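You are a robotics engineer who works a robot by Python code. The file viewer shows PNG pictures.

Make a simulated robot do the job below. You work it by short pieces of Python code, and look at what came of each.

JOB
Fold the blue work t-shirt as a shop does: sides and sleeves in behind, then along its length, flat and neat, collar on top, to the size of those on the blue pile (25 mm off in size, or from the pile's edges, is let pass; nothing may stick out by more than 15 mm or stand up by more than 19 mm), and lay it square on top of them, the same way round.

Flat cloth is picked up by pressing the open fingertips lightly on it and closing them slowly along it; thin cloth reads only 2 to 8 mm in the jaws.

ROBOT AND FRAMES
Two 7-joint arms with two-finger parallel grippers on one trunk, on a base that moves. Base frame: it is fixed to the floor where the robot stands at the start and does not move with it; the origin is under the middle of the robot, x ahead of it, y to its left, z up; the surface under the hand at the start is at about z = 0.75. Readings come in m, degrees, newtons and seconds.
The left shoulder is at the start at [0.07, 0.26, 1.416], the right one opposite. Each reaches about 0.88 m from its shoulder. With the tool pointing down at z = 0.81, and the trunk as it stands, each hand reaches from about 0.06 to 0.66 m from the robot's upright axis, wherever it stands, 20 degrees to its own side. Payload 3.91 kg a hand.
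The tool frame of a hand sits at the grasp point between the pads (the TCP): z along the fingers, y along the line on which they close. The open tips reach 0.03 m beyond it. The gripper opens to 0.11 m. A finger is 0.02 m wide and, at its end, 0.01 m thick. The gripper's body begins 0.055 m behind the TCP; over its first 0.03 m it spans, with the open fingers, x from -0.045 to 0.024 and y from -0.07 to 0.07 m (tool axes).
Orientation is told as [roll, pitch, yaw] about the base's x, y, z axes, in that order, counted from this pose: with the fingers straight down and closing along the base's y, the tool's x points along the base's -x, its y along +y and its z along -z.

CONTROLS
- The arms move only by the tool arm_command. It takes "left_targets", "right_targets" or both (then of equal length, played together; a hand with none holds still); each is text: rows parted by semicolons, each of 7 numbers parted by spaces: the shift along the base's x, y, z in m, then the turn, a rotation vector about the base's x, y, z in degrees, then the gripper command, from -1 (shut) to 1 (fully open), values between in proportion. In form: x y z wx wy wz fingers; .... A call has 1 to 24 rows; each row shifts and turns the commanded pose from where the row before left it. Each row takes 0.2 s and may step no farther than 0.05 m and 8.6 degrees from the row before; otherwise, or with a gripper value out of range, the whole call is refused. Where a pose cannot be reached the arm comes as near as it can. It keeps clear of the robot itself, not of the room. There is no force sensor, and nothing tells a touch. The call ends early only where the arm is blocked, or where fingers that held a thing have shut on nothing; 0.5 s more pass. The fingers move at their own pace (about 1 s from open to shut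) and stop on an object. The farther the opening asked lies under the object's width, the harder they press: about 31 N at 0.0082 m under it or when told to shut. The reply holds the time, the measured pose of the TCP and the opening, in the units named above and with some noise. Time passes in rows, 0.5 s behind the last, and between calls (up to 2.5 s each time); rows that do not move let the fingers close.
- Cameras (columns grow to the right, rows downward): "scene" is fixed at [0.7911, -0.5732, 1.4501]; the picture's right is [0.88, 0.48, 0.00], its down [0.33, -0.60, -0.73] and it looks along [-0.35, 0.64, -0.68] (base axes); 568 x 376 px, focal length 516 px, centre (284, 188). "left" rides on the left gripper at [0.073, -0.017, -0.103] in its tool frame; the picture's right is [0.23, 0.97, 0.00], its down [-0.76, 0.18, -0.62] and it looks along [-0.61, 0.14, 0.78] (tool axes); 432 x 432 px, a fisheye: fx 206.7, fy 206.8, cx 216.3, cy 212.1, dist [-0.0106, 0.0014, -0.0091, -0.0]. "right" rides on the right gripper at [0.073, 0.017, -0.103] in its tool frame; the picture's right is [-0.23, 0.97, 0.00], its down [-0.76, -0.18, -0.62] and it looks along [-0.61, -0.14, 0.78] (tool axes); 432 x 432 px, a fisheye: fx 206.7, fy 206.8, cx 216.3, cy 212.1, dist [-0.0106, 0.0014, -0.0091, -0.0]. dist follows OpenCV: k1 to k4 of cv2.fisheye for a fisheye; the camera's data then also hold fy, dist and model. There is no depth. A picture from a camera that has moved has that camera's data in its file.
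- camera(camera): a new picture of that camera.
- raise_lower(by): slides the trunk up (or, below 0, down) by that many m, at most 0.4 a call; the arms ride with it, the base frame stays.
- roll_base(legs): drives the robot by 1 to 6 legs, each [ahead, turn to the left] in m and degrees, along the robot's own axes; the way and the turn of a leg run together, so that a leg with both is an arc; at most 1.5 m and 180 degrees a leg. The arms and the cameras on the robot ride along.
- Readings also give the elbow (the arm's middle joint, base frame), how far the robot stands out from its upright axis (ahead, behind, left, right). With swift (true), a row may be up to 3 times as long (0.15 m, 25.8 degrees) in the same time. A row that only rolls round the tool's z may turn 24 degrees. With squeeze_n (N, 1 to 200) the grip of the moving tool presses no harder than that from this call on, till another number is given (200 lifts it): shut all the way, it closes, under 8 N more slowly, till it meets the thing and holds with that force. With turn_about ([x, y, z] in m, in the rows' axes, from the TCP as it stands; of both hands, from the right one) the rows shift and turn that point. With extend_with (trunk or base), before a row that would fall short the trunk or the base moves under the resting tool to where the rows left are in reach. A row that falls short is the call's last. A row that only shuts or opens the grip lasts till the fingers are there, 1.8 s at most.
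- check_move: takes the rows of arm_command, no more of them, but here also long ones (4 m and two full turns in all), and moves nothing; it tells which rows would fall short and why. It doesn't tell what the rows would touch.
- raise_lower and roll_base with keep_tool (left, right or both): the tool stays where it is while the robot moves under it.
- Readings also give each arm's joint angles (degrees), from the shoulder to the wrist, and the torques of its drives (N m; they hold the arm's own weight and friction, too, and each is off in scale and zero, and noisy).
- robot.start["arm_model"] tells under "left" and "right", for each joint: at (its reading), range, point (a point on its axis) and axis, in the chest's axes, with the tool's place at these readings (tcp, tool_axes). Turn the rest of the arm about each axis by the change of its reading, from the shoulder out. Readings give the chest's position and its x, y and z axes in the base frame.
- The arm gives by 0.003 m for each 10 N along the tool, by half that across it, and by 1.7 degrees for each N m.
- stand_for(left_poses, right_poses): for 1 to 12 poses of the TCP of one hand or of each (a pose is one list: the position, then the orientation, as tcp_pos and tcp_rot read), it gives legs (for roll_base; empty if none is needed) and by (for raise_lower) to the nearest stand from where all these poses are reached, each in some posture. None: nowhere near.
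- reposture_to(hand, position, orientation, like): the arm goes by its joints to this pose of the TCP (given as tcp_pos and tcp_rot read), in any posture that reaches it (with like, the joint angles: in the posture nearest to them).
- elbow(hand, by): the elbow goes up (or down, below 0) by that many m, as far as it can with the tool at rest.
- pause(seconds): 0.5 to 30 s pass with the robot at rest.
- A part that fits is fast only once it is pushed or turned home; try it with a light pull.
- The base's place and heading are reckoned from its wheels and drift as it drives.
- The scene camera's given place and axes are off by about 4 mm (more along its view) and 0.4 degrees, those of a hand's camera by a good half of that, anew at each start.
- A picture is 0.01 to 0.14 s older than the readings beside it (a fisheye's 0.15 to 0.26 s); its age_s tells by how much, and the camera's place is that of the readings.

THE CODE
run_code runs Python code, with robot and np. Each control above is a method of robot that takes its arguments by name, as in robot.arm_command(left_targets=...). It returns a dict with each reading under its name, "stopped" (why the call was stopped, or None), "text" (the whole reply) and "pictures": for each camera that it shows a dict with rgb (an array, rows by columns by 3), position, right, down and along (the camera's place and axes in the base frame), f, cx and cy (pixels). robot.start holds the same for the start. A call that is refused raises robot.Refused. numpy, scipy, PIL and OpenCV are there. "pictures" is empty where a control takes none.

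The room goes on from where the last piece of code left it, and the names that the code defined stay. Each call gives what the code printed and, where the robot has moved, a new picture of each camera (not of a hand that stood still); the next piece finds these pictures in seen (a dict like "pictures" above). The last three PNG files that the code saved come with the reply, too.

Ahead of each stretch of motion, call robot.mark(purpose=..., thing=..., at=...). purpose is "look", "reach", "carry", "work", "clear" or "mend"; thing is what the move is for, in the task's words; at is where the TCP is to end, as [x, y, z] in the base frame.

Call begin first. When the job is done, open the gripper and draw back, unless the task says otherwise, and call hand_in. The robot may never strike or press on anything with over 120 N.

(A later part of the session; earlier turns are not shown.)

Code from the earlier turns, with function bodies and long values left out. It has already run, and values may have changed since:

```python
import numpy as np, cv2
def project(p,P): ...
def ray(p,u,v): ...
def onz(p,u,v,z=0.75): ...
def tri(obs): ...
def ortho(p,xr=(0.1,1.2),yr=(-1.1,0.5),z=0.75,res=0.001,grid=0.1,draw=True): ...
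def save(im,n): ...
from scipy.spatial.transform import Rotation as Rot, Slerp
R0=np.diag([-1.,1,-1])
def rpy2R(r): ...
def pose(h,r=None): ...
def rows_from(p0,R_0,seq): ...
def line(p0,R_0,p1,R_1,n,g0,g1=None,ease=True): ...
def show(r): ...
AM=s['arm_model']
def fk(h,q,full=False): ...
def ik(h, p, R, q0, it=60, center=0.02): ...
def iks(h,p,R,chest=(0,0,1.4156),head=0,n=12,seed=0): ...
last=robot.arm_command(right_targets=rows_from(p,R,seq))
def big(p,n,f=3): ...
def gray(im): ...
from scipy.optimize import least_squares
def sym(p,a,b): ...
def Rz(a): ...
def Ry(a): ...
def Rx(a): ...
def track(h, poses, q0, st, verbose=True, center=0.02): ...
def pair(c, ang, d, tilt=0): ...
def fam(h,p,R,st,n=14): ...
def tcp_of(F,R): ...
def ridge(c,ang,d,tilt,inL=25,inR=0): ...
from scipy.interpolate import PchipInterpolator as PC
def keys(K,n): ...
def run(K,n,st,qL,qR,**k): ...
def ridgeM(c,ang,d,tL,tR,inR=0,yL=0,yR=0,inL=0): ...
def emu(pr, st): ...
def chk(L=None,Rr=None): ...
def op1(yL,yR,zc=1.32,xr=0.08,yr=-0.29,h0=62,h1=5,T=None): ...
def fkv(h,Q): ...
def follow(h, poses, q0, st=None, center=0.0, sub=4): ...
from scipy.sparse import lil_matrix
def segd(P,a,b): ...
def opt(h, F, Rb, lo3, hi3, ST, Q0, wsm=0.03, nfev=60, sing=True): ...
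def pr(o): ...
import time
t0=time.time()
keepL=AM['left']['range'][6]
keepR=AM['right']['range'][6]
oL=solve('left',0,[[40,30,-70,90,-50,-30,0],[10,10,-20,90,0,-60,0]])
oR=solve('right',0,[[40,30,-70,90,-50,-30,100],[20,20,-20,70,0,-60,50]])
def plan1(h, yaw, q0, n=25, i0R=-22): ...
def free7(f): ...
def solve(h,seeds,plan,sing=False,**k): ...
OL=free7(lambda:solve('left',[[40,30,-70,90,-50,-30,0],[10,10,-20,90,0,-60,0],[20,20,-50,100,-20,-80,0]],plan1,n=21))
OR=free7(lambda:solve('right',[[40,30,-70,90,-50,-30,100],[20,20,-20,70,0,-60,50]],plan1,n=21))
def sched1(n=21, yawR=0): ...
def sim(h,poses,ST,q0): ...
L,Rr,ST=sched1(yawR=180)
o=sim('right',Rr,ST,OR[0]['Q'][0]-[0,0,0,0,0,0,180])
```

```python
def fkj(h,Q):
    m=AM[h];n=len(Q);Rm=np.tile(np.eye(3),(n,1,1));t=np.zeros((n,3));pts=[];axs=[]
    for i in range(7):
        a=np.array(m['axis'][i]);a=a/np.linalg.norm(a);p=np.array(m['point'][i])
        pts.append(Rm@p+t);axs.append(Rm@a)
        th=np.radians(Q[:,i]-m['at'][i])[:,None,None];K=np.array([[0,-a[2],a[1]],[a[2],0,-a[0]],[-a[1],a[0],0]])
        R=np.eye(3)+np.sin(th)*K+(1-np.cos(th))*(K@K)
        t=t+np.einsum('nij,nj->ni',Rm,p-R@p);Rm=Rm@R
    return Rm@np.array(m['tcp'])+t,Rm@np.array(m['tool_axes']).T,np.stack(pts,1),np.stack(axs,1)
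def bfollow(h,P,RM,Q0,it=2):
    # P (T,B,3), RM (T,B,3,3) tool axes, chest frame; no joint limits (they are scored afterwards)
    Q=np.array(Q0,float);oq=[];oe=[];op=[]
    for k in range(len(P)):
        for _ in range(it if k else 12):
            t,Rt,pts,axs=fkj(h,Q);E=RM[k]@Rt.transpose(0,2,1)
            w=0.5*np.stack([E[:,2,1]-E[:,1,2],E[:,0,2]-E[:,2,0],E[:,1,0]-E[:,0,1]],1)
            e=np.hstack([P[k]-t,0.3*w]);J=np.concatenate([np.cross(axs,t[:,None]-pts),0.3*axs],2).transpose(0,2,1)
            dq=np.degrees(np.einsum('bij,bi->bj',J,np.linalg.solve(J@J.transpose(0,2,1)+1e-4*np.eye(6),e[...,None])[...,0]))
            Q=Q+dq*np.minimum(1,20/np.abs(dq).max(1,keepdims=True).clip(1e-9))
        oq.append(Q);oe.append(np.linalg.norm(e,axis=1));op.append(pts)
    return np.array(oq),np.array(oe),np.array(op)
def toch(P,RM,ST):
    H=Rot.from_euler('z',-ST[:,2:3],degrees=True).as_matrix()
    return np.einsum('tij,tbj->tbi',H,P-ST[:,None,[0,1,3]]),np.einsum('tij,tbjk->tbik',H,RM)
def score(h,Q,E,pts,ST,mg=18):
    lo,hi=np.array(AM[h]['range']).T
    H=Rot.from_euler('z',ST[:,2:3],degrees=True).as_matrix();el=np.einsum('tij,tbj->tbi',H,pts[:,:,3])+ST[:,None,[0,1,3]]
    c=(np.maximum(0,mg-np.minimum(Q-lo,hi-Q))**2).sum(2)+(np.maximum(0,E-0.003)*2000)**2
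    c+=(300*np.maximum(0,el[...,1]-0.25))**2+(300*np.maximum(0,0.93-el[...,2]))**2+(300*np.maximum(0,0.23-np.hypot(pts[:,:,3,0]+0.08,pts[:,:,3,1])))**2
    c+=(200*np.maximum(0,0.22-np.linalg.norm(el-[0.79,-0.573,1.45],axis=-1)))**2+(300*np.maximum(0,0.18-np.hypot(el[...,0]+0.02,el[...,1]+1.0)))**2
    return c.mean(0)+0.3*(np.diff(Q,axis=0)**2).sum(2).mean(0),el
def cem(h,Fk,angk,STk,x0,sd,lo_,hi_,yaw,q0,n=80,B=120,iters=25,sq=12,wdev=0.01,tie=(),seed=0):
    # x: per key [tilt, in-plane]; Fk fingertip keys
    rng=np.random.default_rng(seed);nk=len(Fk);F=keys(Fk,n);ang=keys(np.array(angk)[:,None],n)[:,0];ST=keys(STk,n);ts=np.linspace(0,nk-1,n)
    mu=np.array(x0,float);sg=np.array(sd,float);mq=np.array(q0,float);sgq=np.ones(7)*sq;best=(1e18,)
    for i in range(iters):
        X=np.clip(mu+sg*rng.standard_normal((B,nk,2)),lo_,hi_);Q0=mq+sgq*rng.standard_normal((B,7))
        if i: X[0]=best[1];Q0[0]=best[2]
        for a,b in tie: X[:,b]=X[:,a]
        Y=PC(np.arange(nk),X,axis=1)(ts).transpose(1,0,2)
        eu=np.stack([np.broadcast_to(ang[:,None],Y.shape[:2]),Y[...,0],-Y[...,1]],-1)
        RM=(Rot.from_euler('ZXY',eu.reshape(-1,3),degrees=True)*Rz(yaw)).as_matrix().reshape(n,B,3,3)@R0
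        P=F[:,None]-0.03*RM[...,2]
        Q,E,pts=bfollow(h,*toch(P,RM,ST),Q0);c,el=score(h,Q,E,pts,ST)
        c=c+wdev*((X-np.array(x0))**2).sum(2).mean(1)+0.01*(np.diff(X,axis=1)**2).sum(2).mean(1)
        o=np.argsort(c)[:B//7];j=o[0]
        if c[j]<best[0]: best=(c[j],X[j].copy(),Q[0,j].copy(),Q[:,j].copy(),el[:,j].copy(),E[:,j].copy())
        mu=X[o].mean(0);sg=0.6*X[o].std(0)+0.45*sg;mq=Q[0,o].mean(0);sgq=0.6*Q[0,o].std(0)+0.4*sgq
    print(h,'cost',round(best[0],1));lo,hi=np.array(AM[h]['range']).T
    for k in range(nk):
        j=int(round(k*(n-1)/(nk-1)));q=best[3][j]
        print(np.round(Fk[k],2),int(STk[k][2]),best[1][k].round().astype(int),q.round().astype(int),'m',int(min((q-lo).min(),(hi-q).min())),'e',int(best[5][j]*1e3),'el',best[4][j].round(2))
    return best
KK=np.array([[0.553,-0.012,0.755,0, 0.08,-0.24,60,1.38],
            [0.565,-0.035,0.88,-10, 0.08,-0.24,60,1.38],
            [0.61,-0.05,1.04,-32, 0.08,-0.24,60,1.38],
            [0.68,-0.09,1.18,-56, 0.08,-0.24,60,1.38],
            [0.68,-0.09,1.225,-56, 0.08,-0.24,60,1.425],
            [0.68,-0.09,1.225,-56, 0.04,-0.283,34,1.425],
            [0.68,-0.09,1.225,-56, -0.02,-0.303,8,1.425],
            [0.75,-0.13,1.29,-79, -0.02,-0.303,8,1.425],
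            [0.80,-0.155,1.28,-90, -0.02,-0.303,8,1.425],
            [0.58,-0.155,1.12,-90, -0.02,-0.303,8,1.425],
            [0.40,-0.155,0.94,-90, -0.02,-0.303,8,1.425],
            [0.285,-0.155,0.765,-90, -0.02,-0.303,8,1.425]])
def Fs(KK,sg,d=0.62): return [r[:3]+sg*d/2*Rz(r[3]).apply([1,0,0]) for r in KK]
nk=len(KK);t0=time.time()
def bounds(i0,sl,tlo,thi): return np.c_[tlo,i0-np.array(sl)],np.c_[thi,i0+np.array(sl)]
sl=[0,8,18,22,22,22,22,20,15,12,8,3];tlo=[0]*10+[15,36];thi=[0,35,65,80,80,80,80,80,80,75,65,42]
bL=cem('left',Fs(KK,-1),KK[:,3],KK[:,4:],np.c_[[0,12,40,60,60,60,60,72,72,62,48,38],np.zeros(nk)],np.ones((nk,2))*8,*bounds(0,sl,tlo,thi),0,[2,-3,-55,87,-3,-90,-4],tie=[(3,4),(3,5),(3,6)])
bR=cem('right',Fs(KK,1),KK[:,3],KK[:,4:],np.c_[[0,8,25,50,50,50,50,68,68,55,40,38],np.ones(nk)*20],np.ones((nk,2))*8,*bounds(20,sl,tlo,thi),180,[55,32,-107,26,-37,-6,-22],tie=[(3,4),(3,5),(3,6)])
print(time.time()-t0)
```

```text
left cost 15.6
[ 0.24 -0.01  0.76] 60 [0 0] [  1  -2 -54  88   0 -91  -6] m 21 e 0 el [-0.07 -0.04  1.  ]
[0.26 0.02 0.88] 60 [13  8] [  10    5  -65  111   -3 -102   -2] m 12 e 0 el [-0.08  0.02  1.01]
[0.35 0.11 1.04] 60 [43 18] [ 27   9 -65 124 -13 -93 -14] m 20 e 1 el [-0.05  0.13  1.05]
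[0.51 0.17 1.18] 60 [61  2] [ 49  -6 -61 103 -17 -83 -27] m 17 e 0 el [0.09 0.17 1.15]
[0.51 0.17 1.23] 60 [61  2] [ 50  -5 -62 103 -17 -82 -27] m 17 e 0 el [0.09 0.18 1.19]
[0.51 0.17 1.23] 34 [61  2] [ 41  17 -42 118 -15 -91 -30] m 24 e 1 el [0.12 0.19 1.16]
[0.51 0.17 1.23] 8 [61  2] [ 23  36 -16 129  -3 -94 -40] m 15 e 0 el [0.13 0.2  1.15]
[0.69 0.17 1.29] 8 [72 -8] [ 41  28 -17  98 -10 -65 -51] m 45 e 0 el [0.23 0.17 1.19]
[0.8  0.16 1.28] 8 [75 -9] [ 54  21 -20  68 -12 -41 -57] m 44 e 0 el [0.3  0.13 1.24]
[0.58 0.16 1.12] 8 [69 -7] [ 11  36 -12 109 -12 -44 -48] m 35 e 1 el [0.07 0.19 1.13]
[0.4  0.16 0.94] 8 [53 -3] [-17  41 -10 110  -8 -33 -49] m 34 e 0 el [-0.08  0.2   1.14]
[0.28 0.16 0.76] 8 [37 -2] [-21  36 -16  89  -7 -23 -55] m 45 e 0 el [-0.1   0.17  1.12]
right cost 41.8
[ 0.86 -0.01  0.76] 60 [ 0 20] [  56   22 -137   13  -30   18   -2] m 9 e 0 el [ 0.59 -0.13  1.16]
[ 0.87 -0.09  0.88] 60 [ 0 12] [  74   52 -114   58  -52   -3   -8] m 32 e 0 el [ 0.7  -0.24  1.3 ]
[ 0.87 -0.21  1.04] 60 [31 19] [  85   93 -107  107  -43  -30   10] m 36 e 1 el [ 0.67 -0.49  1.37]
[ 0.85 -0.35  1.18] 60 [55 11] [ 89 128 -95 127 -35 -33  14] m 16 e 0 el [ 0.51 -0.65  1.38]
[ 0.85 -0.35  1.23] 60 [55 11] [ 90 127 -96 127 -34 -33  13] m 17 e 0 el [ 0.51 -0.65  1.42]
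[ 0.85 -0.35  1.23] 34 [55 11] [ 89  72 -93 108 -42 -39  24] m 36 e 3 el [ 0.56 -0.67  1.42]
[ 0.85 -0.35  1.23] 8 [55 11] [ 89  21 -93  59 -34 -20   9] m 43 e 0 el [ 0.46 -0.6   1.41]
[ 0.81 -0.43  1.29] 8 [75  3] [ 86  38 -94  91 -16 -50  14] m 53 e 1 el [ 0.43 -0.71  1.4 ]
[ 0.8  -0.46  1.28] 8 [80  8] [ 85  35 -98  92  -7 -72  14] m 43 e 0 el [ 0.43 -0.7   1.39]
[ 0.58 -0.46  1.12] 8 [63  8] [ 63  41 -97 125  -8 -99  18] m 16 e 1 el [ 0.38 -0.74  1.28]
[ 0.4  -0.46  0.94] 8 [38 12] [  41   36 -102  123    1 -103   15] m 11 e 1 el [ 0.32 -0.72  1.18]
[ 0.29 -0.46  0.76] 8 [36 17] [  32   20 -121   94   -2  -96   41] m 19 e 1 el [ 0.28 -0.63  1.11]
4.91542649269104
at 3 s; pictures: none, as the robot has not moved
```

```python
ZC=1.345
KK=np.array([[0.553,-0.012,0.755,0, 0.08,-0.24,60,ZC],
            [0.565,-0.035,0.88,-10, 0.08,-0.24,60,ZC],
            [0.61,-0.05,1.04,-32, 0.08,-0.24,60,ZC],
            [0.68,-0.09,1.18,-56, 0.08,-0.24,60,ZC],
            [0.68,-0.09,1.18,-56, 0.04,-0.283,34,ZC],
            [0.68,-0.09,1.18,-56, -0.02,-0.303,8,ZC],
            [0.75,-0.13,1.28,-79, -0.02,-0.303,8,ZC],
            [0.80,-0.155,1.28,-90, -0.02,-0.303,8,ZC],
            [0.58,-0.155,1.12,-90, -0.02,-0.303,8,ZC],
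            [0.40,-0.155,0.94,-90, -0.02,-0.303,8,ZC],
            [0.285,-0.155,0.765,-90, -0.02,-0.303,8,ZC]]);nk=len(KK)
sl=[0,8,18,22,22,22,20,15,12,8,3];tlo=[0]*9+[15,36];thi=[0,35,65,80,80,80,80,80,75,65,42]
bL=cem('left',Fs(KK,-1),KK[:,3],KK[:,4:],np.c_[[0,12,40,60,60,60,72,72,62,48,38],np.zeros(nk)],np.ones((nk,2))*8,*bounds(0,sl,tlo,thi),0,[2,-3,-55,87,-3,-90,-4],tie=[(3,4),(3,5)],iters=40)
bR=cem('right',Fs(KK,1),KK[:,3],KK[:,4:],np.c_[[0,8,25,50,50,50,68,68,55,40,38],np.ones(nk)*20],np.ones((nk,2))*8,*bounds(20,sl,tlo,thi),180,[55,32,-107,26,-37,-6,-22],tie=[(3,4),(3,5)],iters=40)
stA=(0.08,-0.24,60,ZC)
# backwards from the pinch to the travel poses
def room(st,prel,Rrel): return Rz(st[2]).apply([prel[0],prel[1],0])+[st[0],st[1],prel[2]],Rz(st[2])*Rrel
l,r=ridgeM([0.553,-0.012,0.755],0,0.62,0,0,20,0,180)
sim('left',[l,(l[0]+[0,0,0.06],l[1]),(l[0]+[0,0,0.10],l[1])],stA,bL[2])
sim('right',[r,(r[0]+[-0.03,-0.02,0.10],r[1]),room(stA,[0.52,-0.42,0.95],Rz(-60)*r[1]),room(stA,[0.45,-0.25,0.95],Rz(-60)*r[1])],stA,bR[2]);
```

```text
left cost 29.3
[ 0.24 -0.01  0.76] 60 [0 0] [  1  -2 -53  95  -3 -97  -4] m 17 e 0 el [-0.07 -0.05  0.97]
[0.26 0.02 0.88] 60 [16  8] [  12    4  -65  117   -9 -109    2] m 5 e 0 el [-0.06  0.03  0.98]
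[0.35 0.11 1.04] 60 [46 18] [ 29   7 -62 127 -18 -96 -15] m 16 e 1 el [-0.03  0.13  1.02]
[0.51 0.17 1.18] 60 [63  1] [ 51  -7 -59 105 -19 -85 -27] m 16 e 0 el [0.1  0.18 1.12]
[0.51 0.17 1.18] 34 [63  1] [ 42  16 -38 120 -16 -94 -32] m 20 e 1 el [0.13 0.19 1.09]
[0.51 0.17 1.18] 8 [63  1] [ 26  34 -14 131  -5 -97 -42] m 13 e 0 el [0.15 0.19 1.07]
[0.69 0.17 1.28] 8 [75 -9] [ 47  25 -13 100 -11 -71 -55] m 43 e 0 el [0.26 0.15 1.13]
[0.8  0.16 1.28] 8 [ 77 -10] [ 59  19 -14  71 -16 -47 -60] m 41 e 0 el [0.32 0.12 1.18]
[0.58 0.16 1.12] 8 [72 -9] [ 17  28   0 115 -24 -54 -49] m 29 e 2 el [0.12 0.16 1.04]
[0.4  0.16 0.94] 8 [56 -7] [-18  32   7 123 -22 -45 -50] m 20 e 0 el [-0.08  0.16  1.03]
[0.28 0.16 0.76] 8 [39 -3] [-28  30   4 106 -20 -33 -58] m 37 e 0 el [-0.14  0.13  1.04]
right cost 84.5
[ 0.86 -0.01  0.76] 60 [ 0 20] [ 58  34 -96  31 -45 -11 -30] m 29 e 0 el [ 0.64 -0.16  1.17]
[ 0.87 -0.09  0.88] 60 [ 6 20] [ 64  62 -88  75 -57 -24 -10] m 27 e 0 el [ 0.71 -0.31  1.26]
[ 0.87 -0.21  1.04] 60 [27 15] [ 68  96 -81 108 -53 -22  13] m 30 e 1 el [ 0.66 -0.51  1.35]
[ 0.85 -0.35  1.18] 60 [56 10] [ 78 129 -87 128 -30 -29  18] m 16 e 0 el [ 0.51 -0.65  1.39]
[ 0.85 -0.35  1.18] 34 [56 10] [ 77  70 -70 107 -52 -39  22] m 32 e 3 el [ 0.55 -0.67  1.32]
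[ 0.85 -0.35  1.18] 8 [56 10] [ 84  22 -75  60 -40 -26  -3] m 43 e 0 el [ 0.46 -0.61  1.31]
[ 0.81 -0.43  1.28] 8 [80  5] [ 80  38 -76  93 -16 -56   1] m 50 e 0 el [ 0.42 -0.72  1.3 ]
[ 0.8  -0.46  1.28] 8 [80 12] [ 79  33 -74  92 -18 -79   4] m 35 e 0 el [ 0.44 -0.68  1.29]
[ 0.58 -0.46  1.12] 8 [68  8] [  55   41  -72  131  -20 -104   10] m 11 e 1 el [ 0.37 -0.74  1.18]
[ 0.4  -0.46  0.94] 8 [39 12] [  31   37  -79  135   -5 -115    3] m 0 e 0 el [ 0.28 -0.73  1.07]
[ 0.29 -0.46  0.76] 8 [36 17] [  27   27 -103  111  -24 -108   45] m 6 e 1 el [ 0.26 -0.68  1.03]
l [ 0.24 -0.01  0.78] 60 [  1  -2 -53  95  -3 -97  -4] err 0 margin 18 el [-0.07 -0.05  0.97] rel [ 0.09  0.22 -0.38]
l [ 0.24 -0.01  0.84] 60 [   1   -3  -52  105   -3 -108   -4] err 0 margin 7 el [-0.06 -0.05  0.97] rel [ 0.1   0.22 -0.38]
l [ 0.24 -0.01  0.88] 60 [   3   -4  -54  110    0 -114   -6] err 4 margin 1 el [-0.05 -0.04  0.97] rel [ 0.1   0.21 -0.37]
r [ 0.85 -0.01  0.78] 60 [ 58  34 -96  31 -45 -11 -30] err 0 margin 29 el [ 0.64 -0.16  1.17] rel [ 0.35 -0.45 -0.18]
r [ 0.82 -0.03  0.88] 60 [ 66  51 -92  69 -60 -26 -15] err 0 margin 24 el [ 0.7  -0.24  1.24] rel [ 0.31 -0.54 -0.11]
r [0.7  0.   0.95] 60 [ 73  48 -92  95 -83 -32  18] err 0 margin 1 el [ 0.7  -0.21  1.26] rel [ 0.34 -0.52 -0.08]
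r [0.52 0.02 0.95] 60 [  86   22 -118  114  -82  -24   65] err 0 margin 2 el [ 0.62 -0.06  1.31] rel [ 0.43 -0.38 -0.04]
at 3 s; pictures: none, as the robot has not moved
```

```python
ZC=1.416
A_=[0.09,-0.22,62,ZC];M_=[0.045,-0.275,35,ZC];B_=[-0.028,-0.303,8,ZC]
KK=np.array([[0.553,-0.012,0.755,0]+A_,[0.565,-0.035,0.88,-10]+A_,[0.61,-0.05,1.04,-32]+A_,[0.68,-0.09,1.20,-56]+A_,[0.68,-0.09,1.20,-56]+M_,[0.68,-0.09,1.20,-56]+B_,
            [0.75,-0.13,1.28,-79]+B_,[0.80,-0.155,1.28,-90]+B_,[0.58,-0.155,1.12,-90]+B_,[0.40,-0.155,0.94,-90]+B_,[0.285,-0.155,0.765,-90]+B_])
bL=cem('left',Fs(KK,-1),KK[:,3],KK[:,4:],np.c_[[0,12,40,60,60,60,72,72,62,48,38],np.zeros(nk)],np.ones((nk,2))*8,*bounds(0,sl,tlo,thi),0,[2,-3,-55,87,-3,-90,-4],tie=[(3,4),(3,5)],iters=40)
bR=cem('right',Fs(KK,1),KK[:,3],KK[:,4:],np.c_[[0,8,25,50,50,50,68,68,55,40,38],np.ones(nk)*24],np.ones((nk,2))*8,*bounds(24,sl,tlo,thi),180,[55,32,-107,26,-37,-6,-22],tie=[(3,4),(3,5)],iters=40)
stA=A_
l,r=ridgeM([0.553,-0.012,0.755],0,0.62,0,0,24,0,180)
oL=sim('left',[l,(l[0]+[0,0,0.05],l[1]),(l[0]+[0,0,0.09],l[1])],stA,bL[2])
oR=sim('right',[r,(r[0]+[-0.03,-0.02,0.10],r[1]),room(stA,[0.53,-0.44,0.97],Rz(-62)*Rz(10)*r[1]),room(stA,[0.45,-0.32,1.0],Rz(-62)*Rz(25)*r[1])],stA,bR[2]);
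```

```text
left cost 11.9
[ 0.24 -0.01  0.76] 62 [0 0] [  1  -2 -58  81  -2 -84  -2] m 21 e 0 el [-0.06 -0.03  1.04]
[0.26 0.02 0.88] 62 [11  8] [  8   5 -67 108  -4 -97  -1] m 18 e 0 el [-0.08  0.03  1.04]
[0.35 0.11 1.04] 62 [38 15] [ 25   6 -66 120 -14 -94 -16] m 21 e 0 el [-0.03  0.12  1.08]
[0.51 0.17 1.2 ] 62 [60  4] [ 46  -6 -62 104 -18 -81 -28] m 16 e 0 el [0.09 0.18 1.17]
[0.51 0.17 1.2 ] 35 [60  4] [ 37  16 -38 118 -17 -88 -32] m 25 e 1 el [0.11 0.18 1.14]
[0.51 0.17 1.2 ] 8 [60  4] [ 19  28  -7 127  -7 -90 -46] m 17 e 0 el [0.12 0.16 1.11]
[0.69 0.17 1.28] 8 [71 -6] [ 41  23  -9  96 -13 -64 -57] m 45 e 0 el [0.23 0.14 1.17]
[0.8  0.16 1.28] 8 [74 -8] [ 55  18 -13  65 -16 -41 -63] m 40 e 0 el [0.3  0.11 1.23]
[0.58 0.16 1.12] 8 [69 -7] [ 14  27  -2 106 -21 -46 -53] m 37 e 1 el [0.09 0.15 1.1 ]
[0.4  0.16 0.94] 8 [53 -4] [-16  31   2 111 -19 -36 -55] m 33 e 0 el [-0.08  0.15  1.1 ]
[0.28 0.16 0.76] 8 [38 -2] [-22  28  -2  90 -16 -25 -64] m 43 e 0 el [-0.12  0.12  1.09]
right cost 51.3
[ 0.86 -0.01  0.76] 62 [ 0 24] [  49   27 -104   15  -33   -4  -26] m 13 e 0 el [ 0.6  -0.12  1.18]
[ 0.87 -0.09  0.88] 62 [ 0 16] [ 60  58 -95  64 -53 -17 -12] m 31 e 0 el [ 0.71 -0.25  1.3 ]
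[ 0.87 -0.21  1.04] 62 [12 25] [ 67  87 -88 103 -67 -33  21] m 17 e 0 el [ 0.71 -0.42  1.4 ]
[ 0.85 -0.35  1.2 ] 62 [51 13] [ 80 131 -97 128 -29 -33  14] m 15 e 0 el [ 0.52 -0.62  1.45]
[ 0.85 -0.35  1.2 ] 35 [51 13] [ 80  70 -81 107 -52 -42  26] m 32 e 3 el [ 0.57 -0.65  1.39]
[ 0.85 -0.35  1.2 ] 8 [51 13] [ 85  17 -84  52 -39 -24   1] m 39 e 0 el [ 0.45 -0.58  1.39]
[ 0.81 -0.43  1.28] 8 [74  6] [ 81  36 -85  88 -18 -53   9] m 55 e 1 el [ 0.42 -0.7   1.37]
[ 0.8  -0.46  1.28] 8 [80 12] [ 82  33 -92  89  -6 -76   9] m 39 e 0 el [ 0.43 -0.68  1.37]
[ 0.58 -0.46  1.12] 8 [62 12] [  59   39  -87  122   -7 -101    9] m 13 e 1 el [ 0.37 -0.73  1.26]
[ 0.4  -0.46  0.94] 8 [37 16] [  37   35  -92  122    2 -108    7] m 6 e 0 el [ 0.3  -0.71  1.15]
[ 0.29 -0.46  0.76] 8 [36 21] [  30   21 -115   93   -3  -99   37] m 15 e 0 el [ 0.26 -0.63  1.09]
l [ 0.24 -0.01  0.78] 62 [  1  -2 -58  81  -2 -84  -2] err 0 margin 21 el [-0.06 -0.03  1.04] rel [ 0.1   0.22 -0.38]
l [ 0.24 -0.01  0.84] 62 [  1  -1 -57  92  -3 -93  -2] err 0 margin 22 el [-0.07 -0.03  1.04] rel [ 0.09  0.23 -0.38]
l [ 0.24 -0.01  0.88] 62 [   0   -2  -57   99   -3 -101   -2] err 0 margin 14 el [-0.07 -0.04  1.04] rel [ 0.09  0.22 -0.38]
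r [ 0.85 -0.01  0.78] 62 [  49   27 -104   15  -33   -4  -26] err 0 margin 13 el [ 0.6  -0.12  1.18] rel [ 0.33 -0.41 -0.24]
r [ 0.82 -0.03  0.88] 62 [ 59  52 -99  69 -47 -30 -13] err 0 margin 37 el [ 0.7  -0.22  1.28] rel [ 0.29 -0.54 -0.14]
r [0.73 0.04 0.97] 62 [ 68  48 -96  90 -68 -38   2] err 0 margin 16 el [ 0.7  -0.18  1.31] rel [ 0.32 -0.52 -0.1 ]
r [0.58 0.03 1.  ] 62 [  75   39 -108  117  -83  -44   30] err 0 margin 1 el [ 0.68 -0.12  1.33] rel [ 0.37 -0.48 -0.09]
at 3 s; pictures: none, as the robot has not moved
```

```python
def rel(st,pr_): 
    H=Rz(st[2]).inv();return H.apply(pr_[0]-np.array([st[0],st[1],0])),H*pr_[1]
here=[0,0,0,1.416]
rp=rel(stA,r);print(rp[0],rp[1].as_euler('xyz',degrees=True))
trR=(np.array([0.50,-0.38,1.0]),Rz(5)*rp[1])
seqR=[trR,rel(stA,(r[0]+[-0.03,-0.02,0.10],r[1])),rp]
sim('right',seqR,here,last['right_joint angles']);print(chk(Rr=seqR)['text'])
lp=rel(stA,l);trL=(lp[0]+[0,0,0.085],lp[1]);print(trL[0],trL[1].as_euler('xyz',degrees=True))
for via in ([0.45,0.2,0.95],[0.4,0.3,0.9],[0.4,0.25,0.88]):
    seqL=[(np.array(via),Rz(-20)),trL,lp]
    sim('left',seqL,here,last['left_joint angles']);print(chk(L=seqL)['text'])
```

```text
[ 0.54082608 -0.57409459  0.78240636] [  0.  24. 118.]
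r [ 0.5  -0.38  1.  ] 0 [  82   40 -114  102  -75  -33   32] err 0 margin 9 el [ 0.37 -0.48  1.36] rel [ 0.37 -0.48 -0.06]
r [ 0.51 -0.56  0.88] 0 [  68   49 -119   70  -42  -24   -3] err 0 margin 28 el [ 0.31 -0.53  1.3 ] rel [ 0.31 -0.53 -0.11]
r [ 0.54 -0.57  0.78] 0 [  51   27 -120   20  -30    1  -11] err 0 margin 18 el [ 0.33 -0.41  1.19] rel [ 0.33 -0.41 -0.23]
every row is in reach
[ 0.25548225 -0.0374409   0.87      ] [  0.   0. -62.]
l [0.45 0.2  0.95] 0 [   9   -2   -8  104   -1 -113  -11] err 0 margin 2 el [0.16 0.24 1.05] rel [ 0.16  0.24 -0.37]
l [ 0.26 -0.04  0.87] 0 [  -1   -3  -52   98  -14 -100    5] err 0 margin 15 el [0.08 0.22 1.04] rel [ 0.08  0.22 -0.38]
l [ 0.26 -0.04  0.78] 0 [  3  -1 -57  81 -13 -84   8] err 0 margin 22 el [0.1  0.22 1.04] rel [ 0.1   0.22 -0.38]
left hand would fall short: row 1, 2, 3 (row 1: the arm would meet the robot's body; short by 0.214 m and 19.0 degrees; another posture of the arm reaches the last pose; with extend_with the robot looks for a place from which the rows are in reach)
l [0.4 0.3 0.9] 0 [  -1   -1    8  106   -3 -105  -25] err 0 margin 10 el [0.1  0.26 1.04] rel [ 0.1   0.26 -0.38]
l [ 0.26 -0.04  0.87] 0 [  -1   -3  -51   98  -17 -100    6] err 0 margin 15 el [0.08 0.22 1.04] rel [ 0.08  0.22 -0.38]
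l [ 0.26 -0.04  0.78] 0 [  3  -1 -57  81 -16 -84  10] err 0 margin 22 el [0.11 0.23 1.04] rel [ 0.11  0.23 -0.38]
left hand would fall short: row 1, 2, 3 (row 1: the arm would meet the robot's body; short by 0.299 m and 18.0 degrees; another posture of the arm reaches the last pose; with extend_with the robot looks for a place from which the rows are in reach)
l [0.4  0.25 0.88] 0 [  -2   -1    1  103   -5 -102  -15] err 0 margin 13 el [0.09 0.25 1.04] rel [ 0.09  0.25 -0.38]
l [ 0.26 -0.04  0.87] 0 [  -1   -3  -51   98  -17 -100    6] err 0 margin 15 el [0.08 0.22 1.04] rel [ 0.08  0.22 -0.38]
l [ 0.26 -0.04  0.78] 0 [  3  -1 -57  81 -16 -84  10] err 0 margin 22 el [0.11 0.23 1.04] rel [ 0.11  0.23 -0.38]
left hand would fall short: row 1, 2, 3 (row 1: the arm would meet the robot's body; short by 0.268 m and 16.0 degrees; another posture of the arm reaches the last pose; with extend_with the robot looks for a place from which the rows are in reach)
at 3 s; pictures: scene
```

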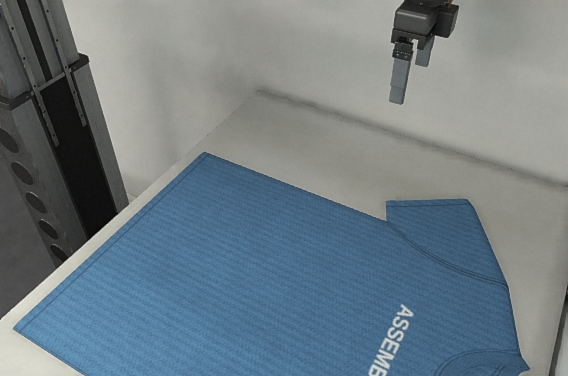

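```python
import re
def probe(h,seq,n=22):
    # resample into n rows, report the first row that falls short with my predicted joints
    p,R=pose(h);pts=[(p,R)]+list(seq);L_=np.r_[0,np.cumsum([max(np.linalg.norm(b[0]-a[0]),0.2*(b[1]*a[1].inv()).magnitude()) for a,b in zip(pts,pts[1:])])]
    sl_=Slerp(L_,Rot.concatenate([a[1] for a in pts]));ts=np.linspace(0,L_[-1],n+1)[1:]
    P=[(np.array([np.interp(t,L_,[a[0][i] for a in pts]) for i in range(3)]),sl_(t)) for t in ts]
    t=chk(**{'L' if h=='left' else 'Rr':P})['text'];x,y,hd=last['robot x, y, heading'];c=last['chest position']
    o=follow(h,P,last[h+'_joint angles'],[c[0],c[1],hd,c[2]])
    m=re.search(r'\(row (\d+): (.*?);',t)
    if m: k=int(m.group(1))-1;print('row',k+1,m.group(2),P[k][0].round(2),'before',o[max(k-1,0)][0].round(),o[max(k-1,0)][3][3].round(2),'at',o[k][0].round(),o[k][3][3].round(2),re.findall('short by [^;]*',t))
    else: print('ok',o[-1][0].round(),o[-1][3][3].round(2),'min j2',min(a[0][1] for a in o).round())
    return o
for seq in ([([0.45,0.2,0.95],Rz(-20))],[([0.62,0.28,1.0],Rz(0)),([0.4,0.35,0.9],Rz(-20)),trL,lp],[([0.62,0.35,1.06],Rz(0)),([0.4,0.45,0.95],Rz(-20)),([0.3,0.2,0.87],Rz(-50)),trL,lp],
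            [([0.62,0.25,1.0],Ry(-30)),([0.45,0.3,0.9],Ry(-20)),trL,lp],[([0.58,0.116,0.9],Rz(0)),([0.45,0.2,0.85],Rz(0))]):
    probe('left',[(np.array(a),b) for a,b in seq])
```

```text
row 4 the arm would meet the robot's body [0.6  0.13 1.04] before [  37.   -9.  -11.   76.   -1. -114.   12.] [ 0.32  0.2  -0.28] at [  35.   -8.  -11.   78.   -0. -114.   10.] [ 0.31  0.2  -0.29] ['short by 0.009 m and 1.0 degrees']
row 5 the arm would meet the robot's body [0.59 0.29 0.99] before [  36.   -0.    6.   72.  -11. -108.    6.] [ 0.32  0.26 -0.29] at [  31.   -0.    8.   78.  -13. -109.    3.] [ 0.29  0.26 -0.31] ['short by 0.01 m and 1.0 degrees']
row 1 the arm would meet the robot's body [0.63 0.17 1.06] before [  40.   -6.   -7.   73.   -0. -114.   10.] [ 0.34  0.22 -0.27] at [  40.   -6.   -7.   73.   -0. -114.   10.] [ 0.34  0.22 -0.27] ['short by 0.008 m and 0.0 degrees']
ok [  5.  -1. -56.  80. -28. -83.  22.] [ 0.12  0.23 -0.37] min j2 -7.0
ok [  6.  -2.  -6.  88. -11. -95.  16.] [ 0.14  0.25 -0.37] min j2 -10.0
at 3 s; pictures: scene
```

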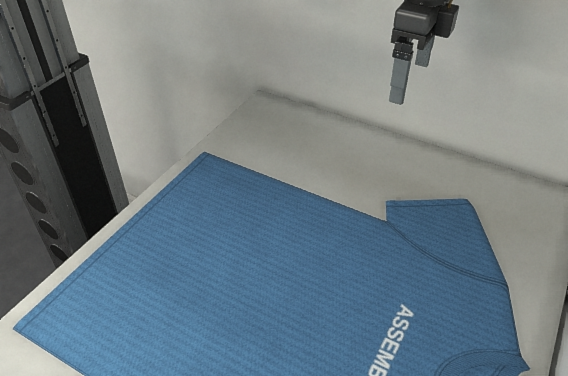

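```python
_score=score
def score(h,Q,E,pts,ST,mg=18):
    c,el=_score(h,Q,E,pts,ST,mg)
    lim=97+np.clip((np.abs(Q[...,6])-15)*0.5,0,20)
    return c+(3*np.maximum(0,-Q[...,5]-lim)**2).mean(0),el
oL=follow('left',[(np.array([0.56,0.2,0.97]),Rz(-10)*Ry(-22)),(np.array([0.40,0.15,0.88]),Rz(-35)*Ry(-10)),trL,lp],last['left_joint angles'],here);qL0=oL[-1][0];print(qL0)
qR0=follow('right',seqR,last['right_joint angles'],here)[-1][0]
tlo=[0]*9+[10,30]
bL=cem('left',Fs(KK,-1),KK[:,3],KK[:,4:],np.c_[[0,12,40,60,60,60,72,72,62,48,38],np.zeros(nk)],np.ones((nk,2))*8,*bounds(0,sl,tlo,thi),0,qL0,tie=[(3,4),(3,5)],iters=40,sq=0.01)
bR=cem('right',Fs(KK,1),KK[:,3],KK[:,4:],np.c_[[0,8,25,50,50,50,68,68,55,40,38],np.ones(nk)*24],np.ones((nk,2))*8,*bounds(24,sl,tlo,thi),180,qR0,tie=[(3,4),(3,5)],iters=40,sq=0.01)
def poses1(KK,XL,XR,n,d=0.62):
    K=keys(np.c_[KK,XL,XR],n);P=[ridgeM(r[:3],r[3],d,r[8],r[10],r[11],0,180,r[9]) for r in K]
    return [p[0] for p in P],[p[1] for p in P],K[:,4:8]
L,Rr,ST=poses1(KK,bL[1],bR[1],21)
print(chk(L=[(np.array([0.56,0.2,0.97]),Rz(-10)*Ry(-22)),(np.array([0.40,0.15,0.88]),Rz(-35)*Ry(-10)),trL]+[emu(a,b) for a,b in zip(L,ST)])['text'])
print(chk(Rr=seqR[:2]+[emu(a,b) for a,b in zip(Rr,ST)])['text'])
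```

```text
[  4.53412645  -1.23319407 -56.40027381  80.12388477 -26.15231519 -82.95530957  20.34123771]
left cost 13.1
[ 0.24 -0.01  0.76] 62 [0 0] [  5  -1 -56  80 -26 -83  20] m 21 e 0 el [-0.05 -0.01  1.04]
[0.26 0.02 0.88] 62 [16  8] [ 11   5 -68 107 -29 -98  23] m 17 e 0 el [-0.07  0.04  1.05]
[0.35 0.11 1.04] 62 [41 16] [ 26   6 -62 120 -38 -92   4] m 23 e 0 el [-0.03  0.13  1.08]
[0.51 0.17 1.2 ] 62 [60  3] [ 52  -7 -63 103 -39 -82  -5] m 16 e 0 el [0.1 0.2 1.2]
[0.51 0.17 1.2 ] 35 [60  3] [ 37  12 -31 117 -42 -90 -15] m 24 e 1 el [0.13 0.17 1.13]
[0.51 0.17 1.2 ] 8 [60  3] [ 21  21   3 126 -34 -91 -33] m 17 e 0 el [0.14 0.12 1.1 ]
[0.69 0.17 1.28] 8 [69 -1] [ 42  22  -2  95 -33 -63 -47] m 45 e 1 el [0.24 0.14 1.18]
[0.8  0.16 1.28] 8 [72 -4] [ 57  19 -12  63 -23 -40 -60] m 41 e 0 el [0.3  0.12 1.24]
[0.58 0.16 1.12] 8 [68 -4] [ 15  28   0 106 -28 -44 -48] m 38 e 1 el [0.1  0.16 1.1 ]
[0.4  0.16 0.94] 8 [52 -2] [-15  31   5 110 -25 -35 -52] m 33 e 0 el [-0.08  0.15  1.1 ]
[0.28 0.16 0.76] 8 [37 -1] [-22  27   0  90 -20 -25 -64] m 44 e 0 el [-0.11  0.12  1.09]
right cost 66.6
[ 0.86 -0.01  0.76] 62 [ 0 24] [  51   27 -120   20  -30    1  -11] m 17 e 0 el [ 0.61 -0.12  1.19]
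[ 0.87 -0.09  0.88] 62 [ 0 16] [  69   57 -114   66  -46  -11   -4] m 32 e 0 el [ 0.72 -0.24  1.32]
[ 0.87 -0.21  1.04] 62 [21 20] [  82   94 -107  107  -50  -31   14] m 34 e 0 el [ 0.69 -0.46  1.41]
[ 0.85 -0.35  1.2 ] 62 [51 15] [ 91 132 -97 128 -39 -36  14] m 15 e 0 el [ 0.51 -0.62  1.41]
[ 0.85 -0.35  1.2 ] 35 [51 15] [ 89  69 -94 107 -49 -43  30] m 34 e 3 el [ 0.57 -0.65  1.41]
[ 0.85 -0.35  1.2 ] 8 [51 15] [ 88  16 -94  53 -37 -22   9] m 39 e 0 el [ 0.46 -0.58  1.4 ]
[ 0.81 -0.43  1.28] 8 [72 11] [ 88  33 -93  86 -28 -57  24] m 53 e 0 el [ 0.43 -0.68  1.41]
[ 0.8  -0.46  1.28] 8 [78 14] [ 85  30 -92  86 -28 -76  28] m 38 e 0 el [ 0.44 -0.67  1.39]
[ 0.58 -0.46  1.12] 8 [68 12] [  57   38  -83  121  -32 -104   31] m 11 e 1 el [ 0.37 -0.72  1.25]
[ 0.4  -0.46  0.94] 8 [46 16] [  35   33  -90  121  -25 -111   33] m 3 e 0 el [ 0.29 -0.7   1.14]
[ 0.29 -0.46  0.76] 8 [30 21] [ 24  23 -98  95 -23 -97  39] m 18 e 0 el [ 0.23 -0.65  1.09]
every row is in reach
every row is in reach
at 3 s; pictures: scene
```

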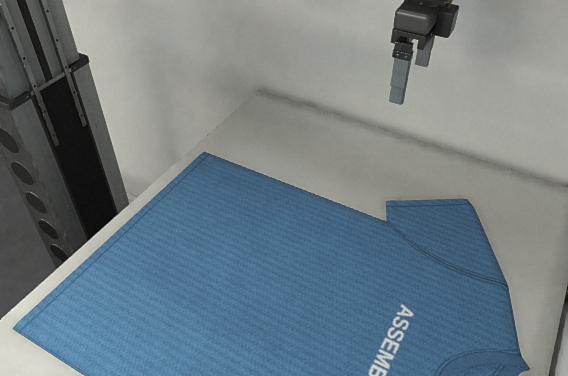

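```python
from scipy.spatial.transform import RotationSpline
from scipy.interpolate import CubicSpline
def G(w): return float(np.clip(w/0.055-1,-1,1))
def easef(n,k=0.6):
    t=np.arange(1,n+1)/n;return (1-k)*t+k*(3*t*t-2*t**3)
def spl(start,way,n,g0,g1=None,k=0.6,ts=None):
    pts=[start]+list(way);g1=g0 if g1 is None else g1
    L_=np.r_[0,np.cumsum([max(np.linalg.norm(np.asarray(b[0])-a[0]),0.25*(b[1]*a[1].inv()).magnitude(),1e-4) for a,b in zip(pts,pts[1:])])] if ts is None else np.array(ts,float)
    f=PC(L_,np.array([a[0] for a in pts],float));rv=PC(L_,np.array([(a[1]*pts[0][1].inv()).as_rotvec() for a in pts]))
    return [(f(t*L_[-1]),Rot.from_rotvec(rv(t*L_[-1]))*pts[0][1],g0+(g1-g0)*t) for t in easef(n,k)]
def go(L=None,Rr=None,check=True,start=None,**kw):
    global last
    a={};start=start or {}
    if L is not None: a['left_targets']=rows_from(*start.get('left',pose('left')),L)
    if Rr is not None: a['right_targets']=rows_from(*start.get('right',pose('right')),Rr)
    if check:
        t=robot.check_move(**a)['text']
        if 'fall short' in t: print('NOT RUN:',t);return None
    last=robot.arm_command(**a,**kw);show(last)
    for h,S in (('left',L),('right',Rr)):
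        if S is not None: p,R=pose(h);print('  ',h,'off by mm',((p-S[-1][0])*1e3).round(1),'deg',round(np.degrees((R*S[-1][1].inv()).magnitude()),1))
    return last
def cam(c): return robot.camera(camera=c)['pictures'][c]
sL=spl(pose('left'),[(np.array([0.56,0.19,0.98]),Rz(-10)*Ry(-20)),(np.array([0.40,0.14,0.90]),Rz(-35)*Ry(-12)),trL],22,1,G(0.05))
sR=spl(pose('right'),[trR],22,1,G(0.05),k=0.4)
robot.mark(purpose='reach',thing='the blue t-shirt, hem and shoulder on one fold line',at=[0.243,-0.012,0.785])
if go(sL,sR):
    last=robot.roll_base(legs=[[0,-67.5]]);show(last)
    PL=cam('left');im=(255*(PL['rgb']/255)**0.6).astype(np.uint8);save(cv2.resize(im,None,fx=2.5,fy=2.5,interpolation=cv2.INTER_CUBIC),'l2.png')
```

```text
stopped None
  clock 7.9
  left_tcp_pos [0.2553, -0.0367, 0.87]
  left_tcp_rot [-0.2, 0.0, -61.7]
  left_opening 0.0512
  left_elbow [0.074, 0.206, 1.04]
  left_joint angles [-2.7, -4.8, -46.3, 97.4, -29.1, -100.3, 13.3]
  right_tcp_pos [0.5005, -0.3802, 0.9999]
  right_tcp_rot [-0.2, 24.2, 122.8]
  right_opening 0.0502
  right_elbow [0.381, -0.474, 1.378]
  right_joint angles [85.9, 38.3, -121.8, 102.9, -70.4, -31.1, 34.5]
  chest position [0.0002, -0.0001, 1.4161]
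  robot x, y, heading [-0.0047, -0.0002, -0.0]
  stands out [0.55, 0.28, 0.32, 0.56]
   left off by mm [-0.2  0.7  0. ] deg 0.4
   right off by mm [ 0.5 -0.2 -0.1] deg 0.3
stopped None
  clock 11.3
  left_tcp_pos [0.0668, -0.2493, 0.8698]
  left_tcp_rot [-0.3, -0.1, -128.9]
  left_opening 0.0512
  left_elbow [0.218, 0.013, 1.04]
  left_joint angles [-2.7, -4.8, -46.2, 97.3, -29.3, -100.2, 12.9]
  right_tcp_pos [-0.1514, -0.6101, 1.0006]
  right_tcp_rot [-0.3, 24.1, 55.9]
  right_opening 0.0502
  right_elbow [-0.286, -0.537, 1.378]
  right_joint angles [86.0, 38.4, -121.7, 103.0, -70.5, -31.0, 34.5]
  chest position [0.0004, -0.0002, 1.4161]
  robot x, y, heading [0.0027, -0.0023, -66.9]
  stands out [0.55, 0.28, 0.32, 0.56]
at 11 s; pictures: scene, right, left, l2.png
```

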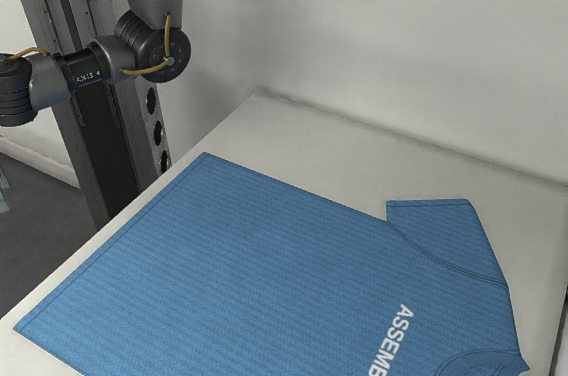

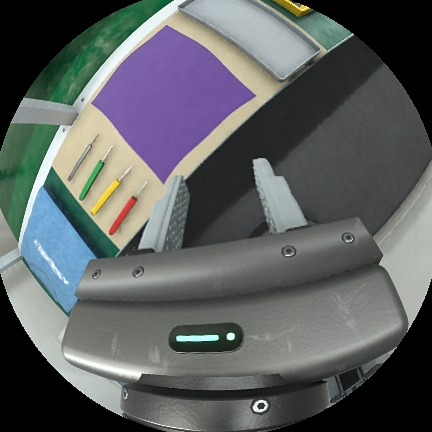

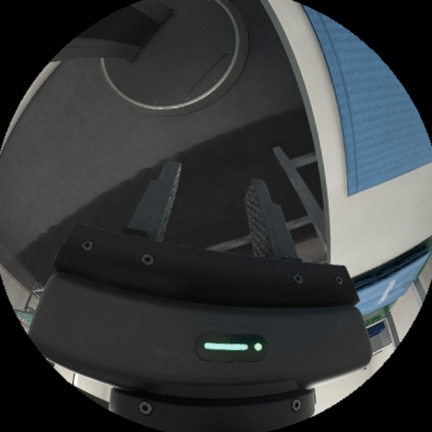

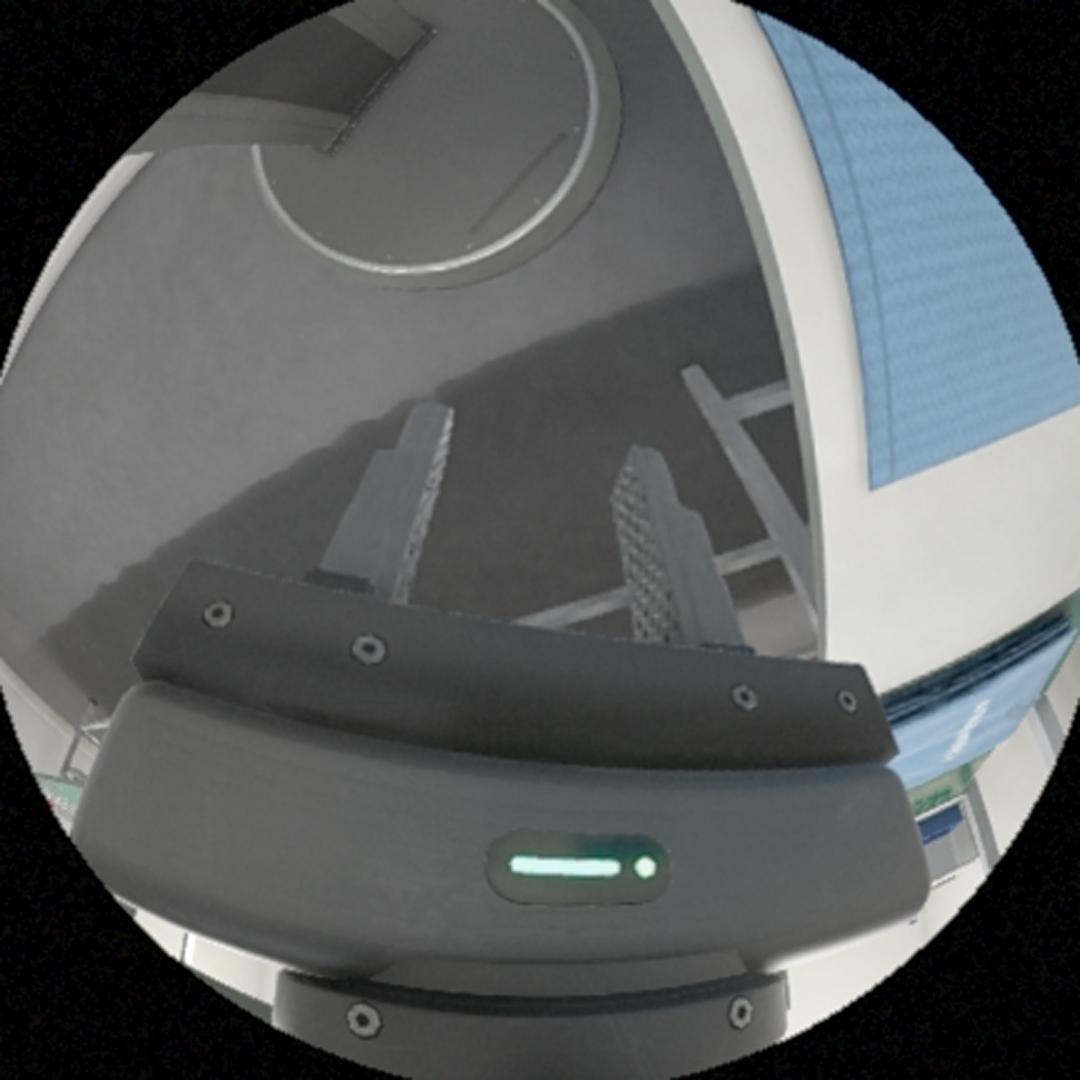

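```python
print([onz(PL,u/2.5,v/2.5,0).round(3) for u,v in [(683,372),(697,366)]])
PRb=seen['right']
leg=onz(PL,690/2.5,369/2.5,0)
assert np.hypot(leg[0]-0.09,leg[1]+0.22)>0.36
robot.mark(purpose='reach',thing='the blue t-shirt, hem and shoulder on one fold line',at=[0.243,-0.012,0.785])
last=robot.roll_base(legs=[[0.236,0],[0,129]]);show(last)
```

```text
[array([ 0.195, -0.633,  0.   ]), array([ 0.227, -0.631,  0.   ])]
stopped None
  clock 18.3
  left_tcp_pos [0.2471, -0.0137, 0.8696]
  left_tcp_rot [-0.3, -0.1, -0.4]
  left_opening 0.0512
  left_elbow [-0.053, -0.059, 1.04]
  left_joint angles [-2.7, -4.8, -46.2, 97.4, -29.3, -100.2, 12.9]
  right_tcp_pos [0.6656, 0.0405, 1.0009]
  right_tcp_rot [-0.2, 24.2, -175.6]
  right_opening 0.0502
  right_elbow [0.692, -0.11, 1.378]
  right_joint angles [86.0, 38.3, -121.6, 103.0, -70.6, -31.0, 34.6]
  chest position [0.0941, -0.2206, 1.4161]
  robot x, y, heading [0.0937, -0.2195, 61.5]
  stands out [0.55, 0.28, 0.32, 0.56]
at 18 s; pictures: scene, right, left
```

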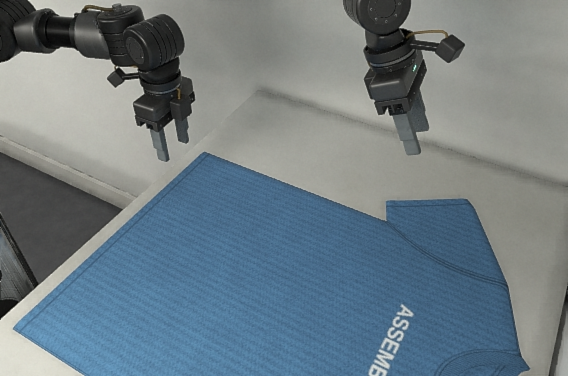

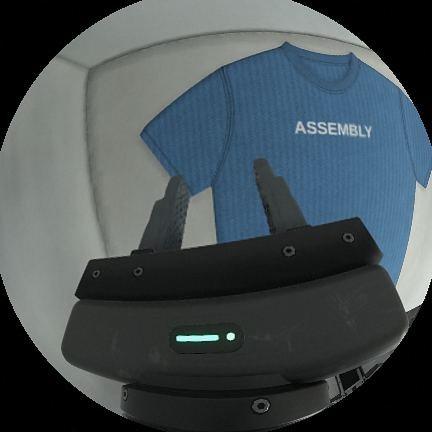

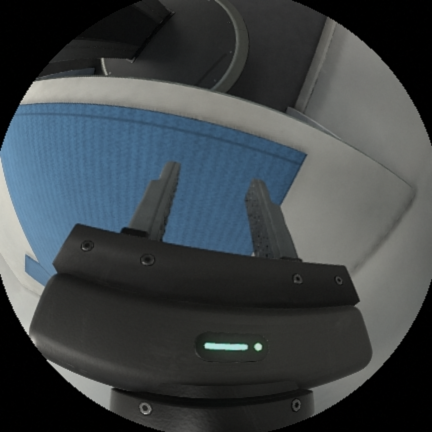

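```python
PL3=cam('left');PR3=cam('right');S3=cam('scene')
save(ortho(PR3,xr=(0.45,1.0),yr=(-0.6,0.4),z=0.753,res=0.0007,grid=0.05),'a.png')
save(ortho(PL3,xr=(0.15,0.45),yr=(-0.25,0.2),z=0.753,res=0.0004,grid=0.05),'b.png')
big(S3,'c.png')
```

```text
at 18 s; pictures: a.png, b.png, c.png
```

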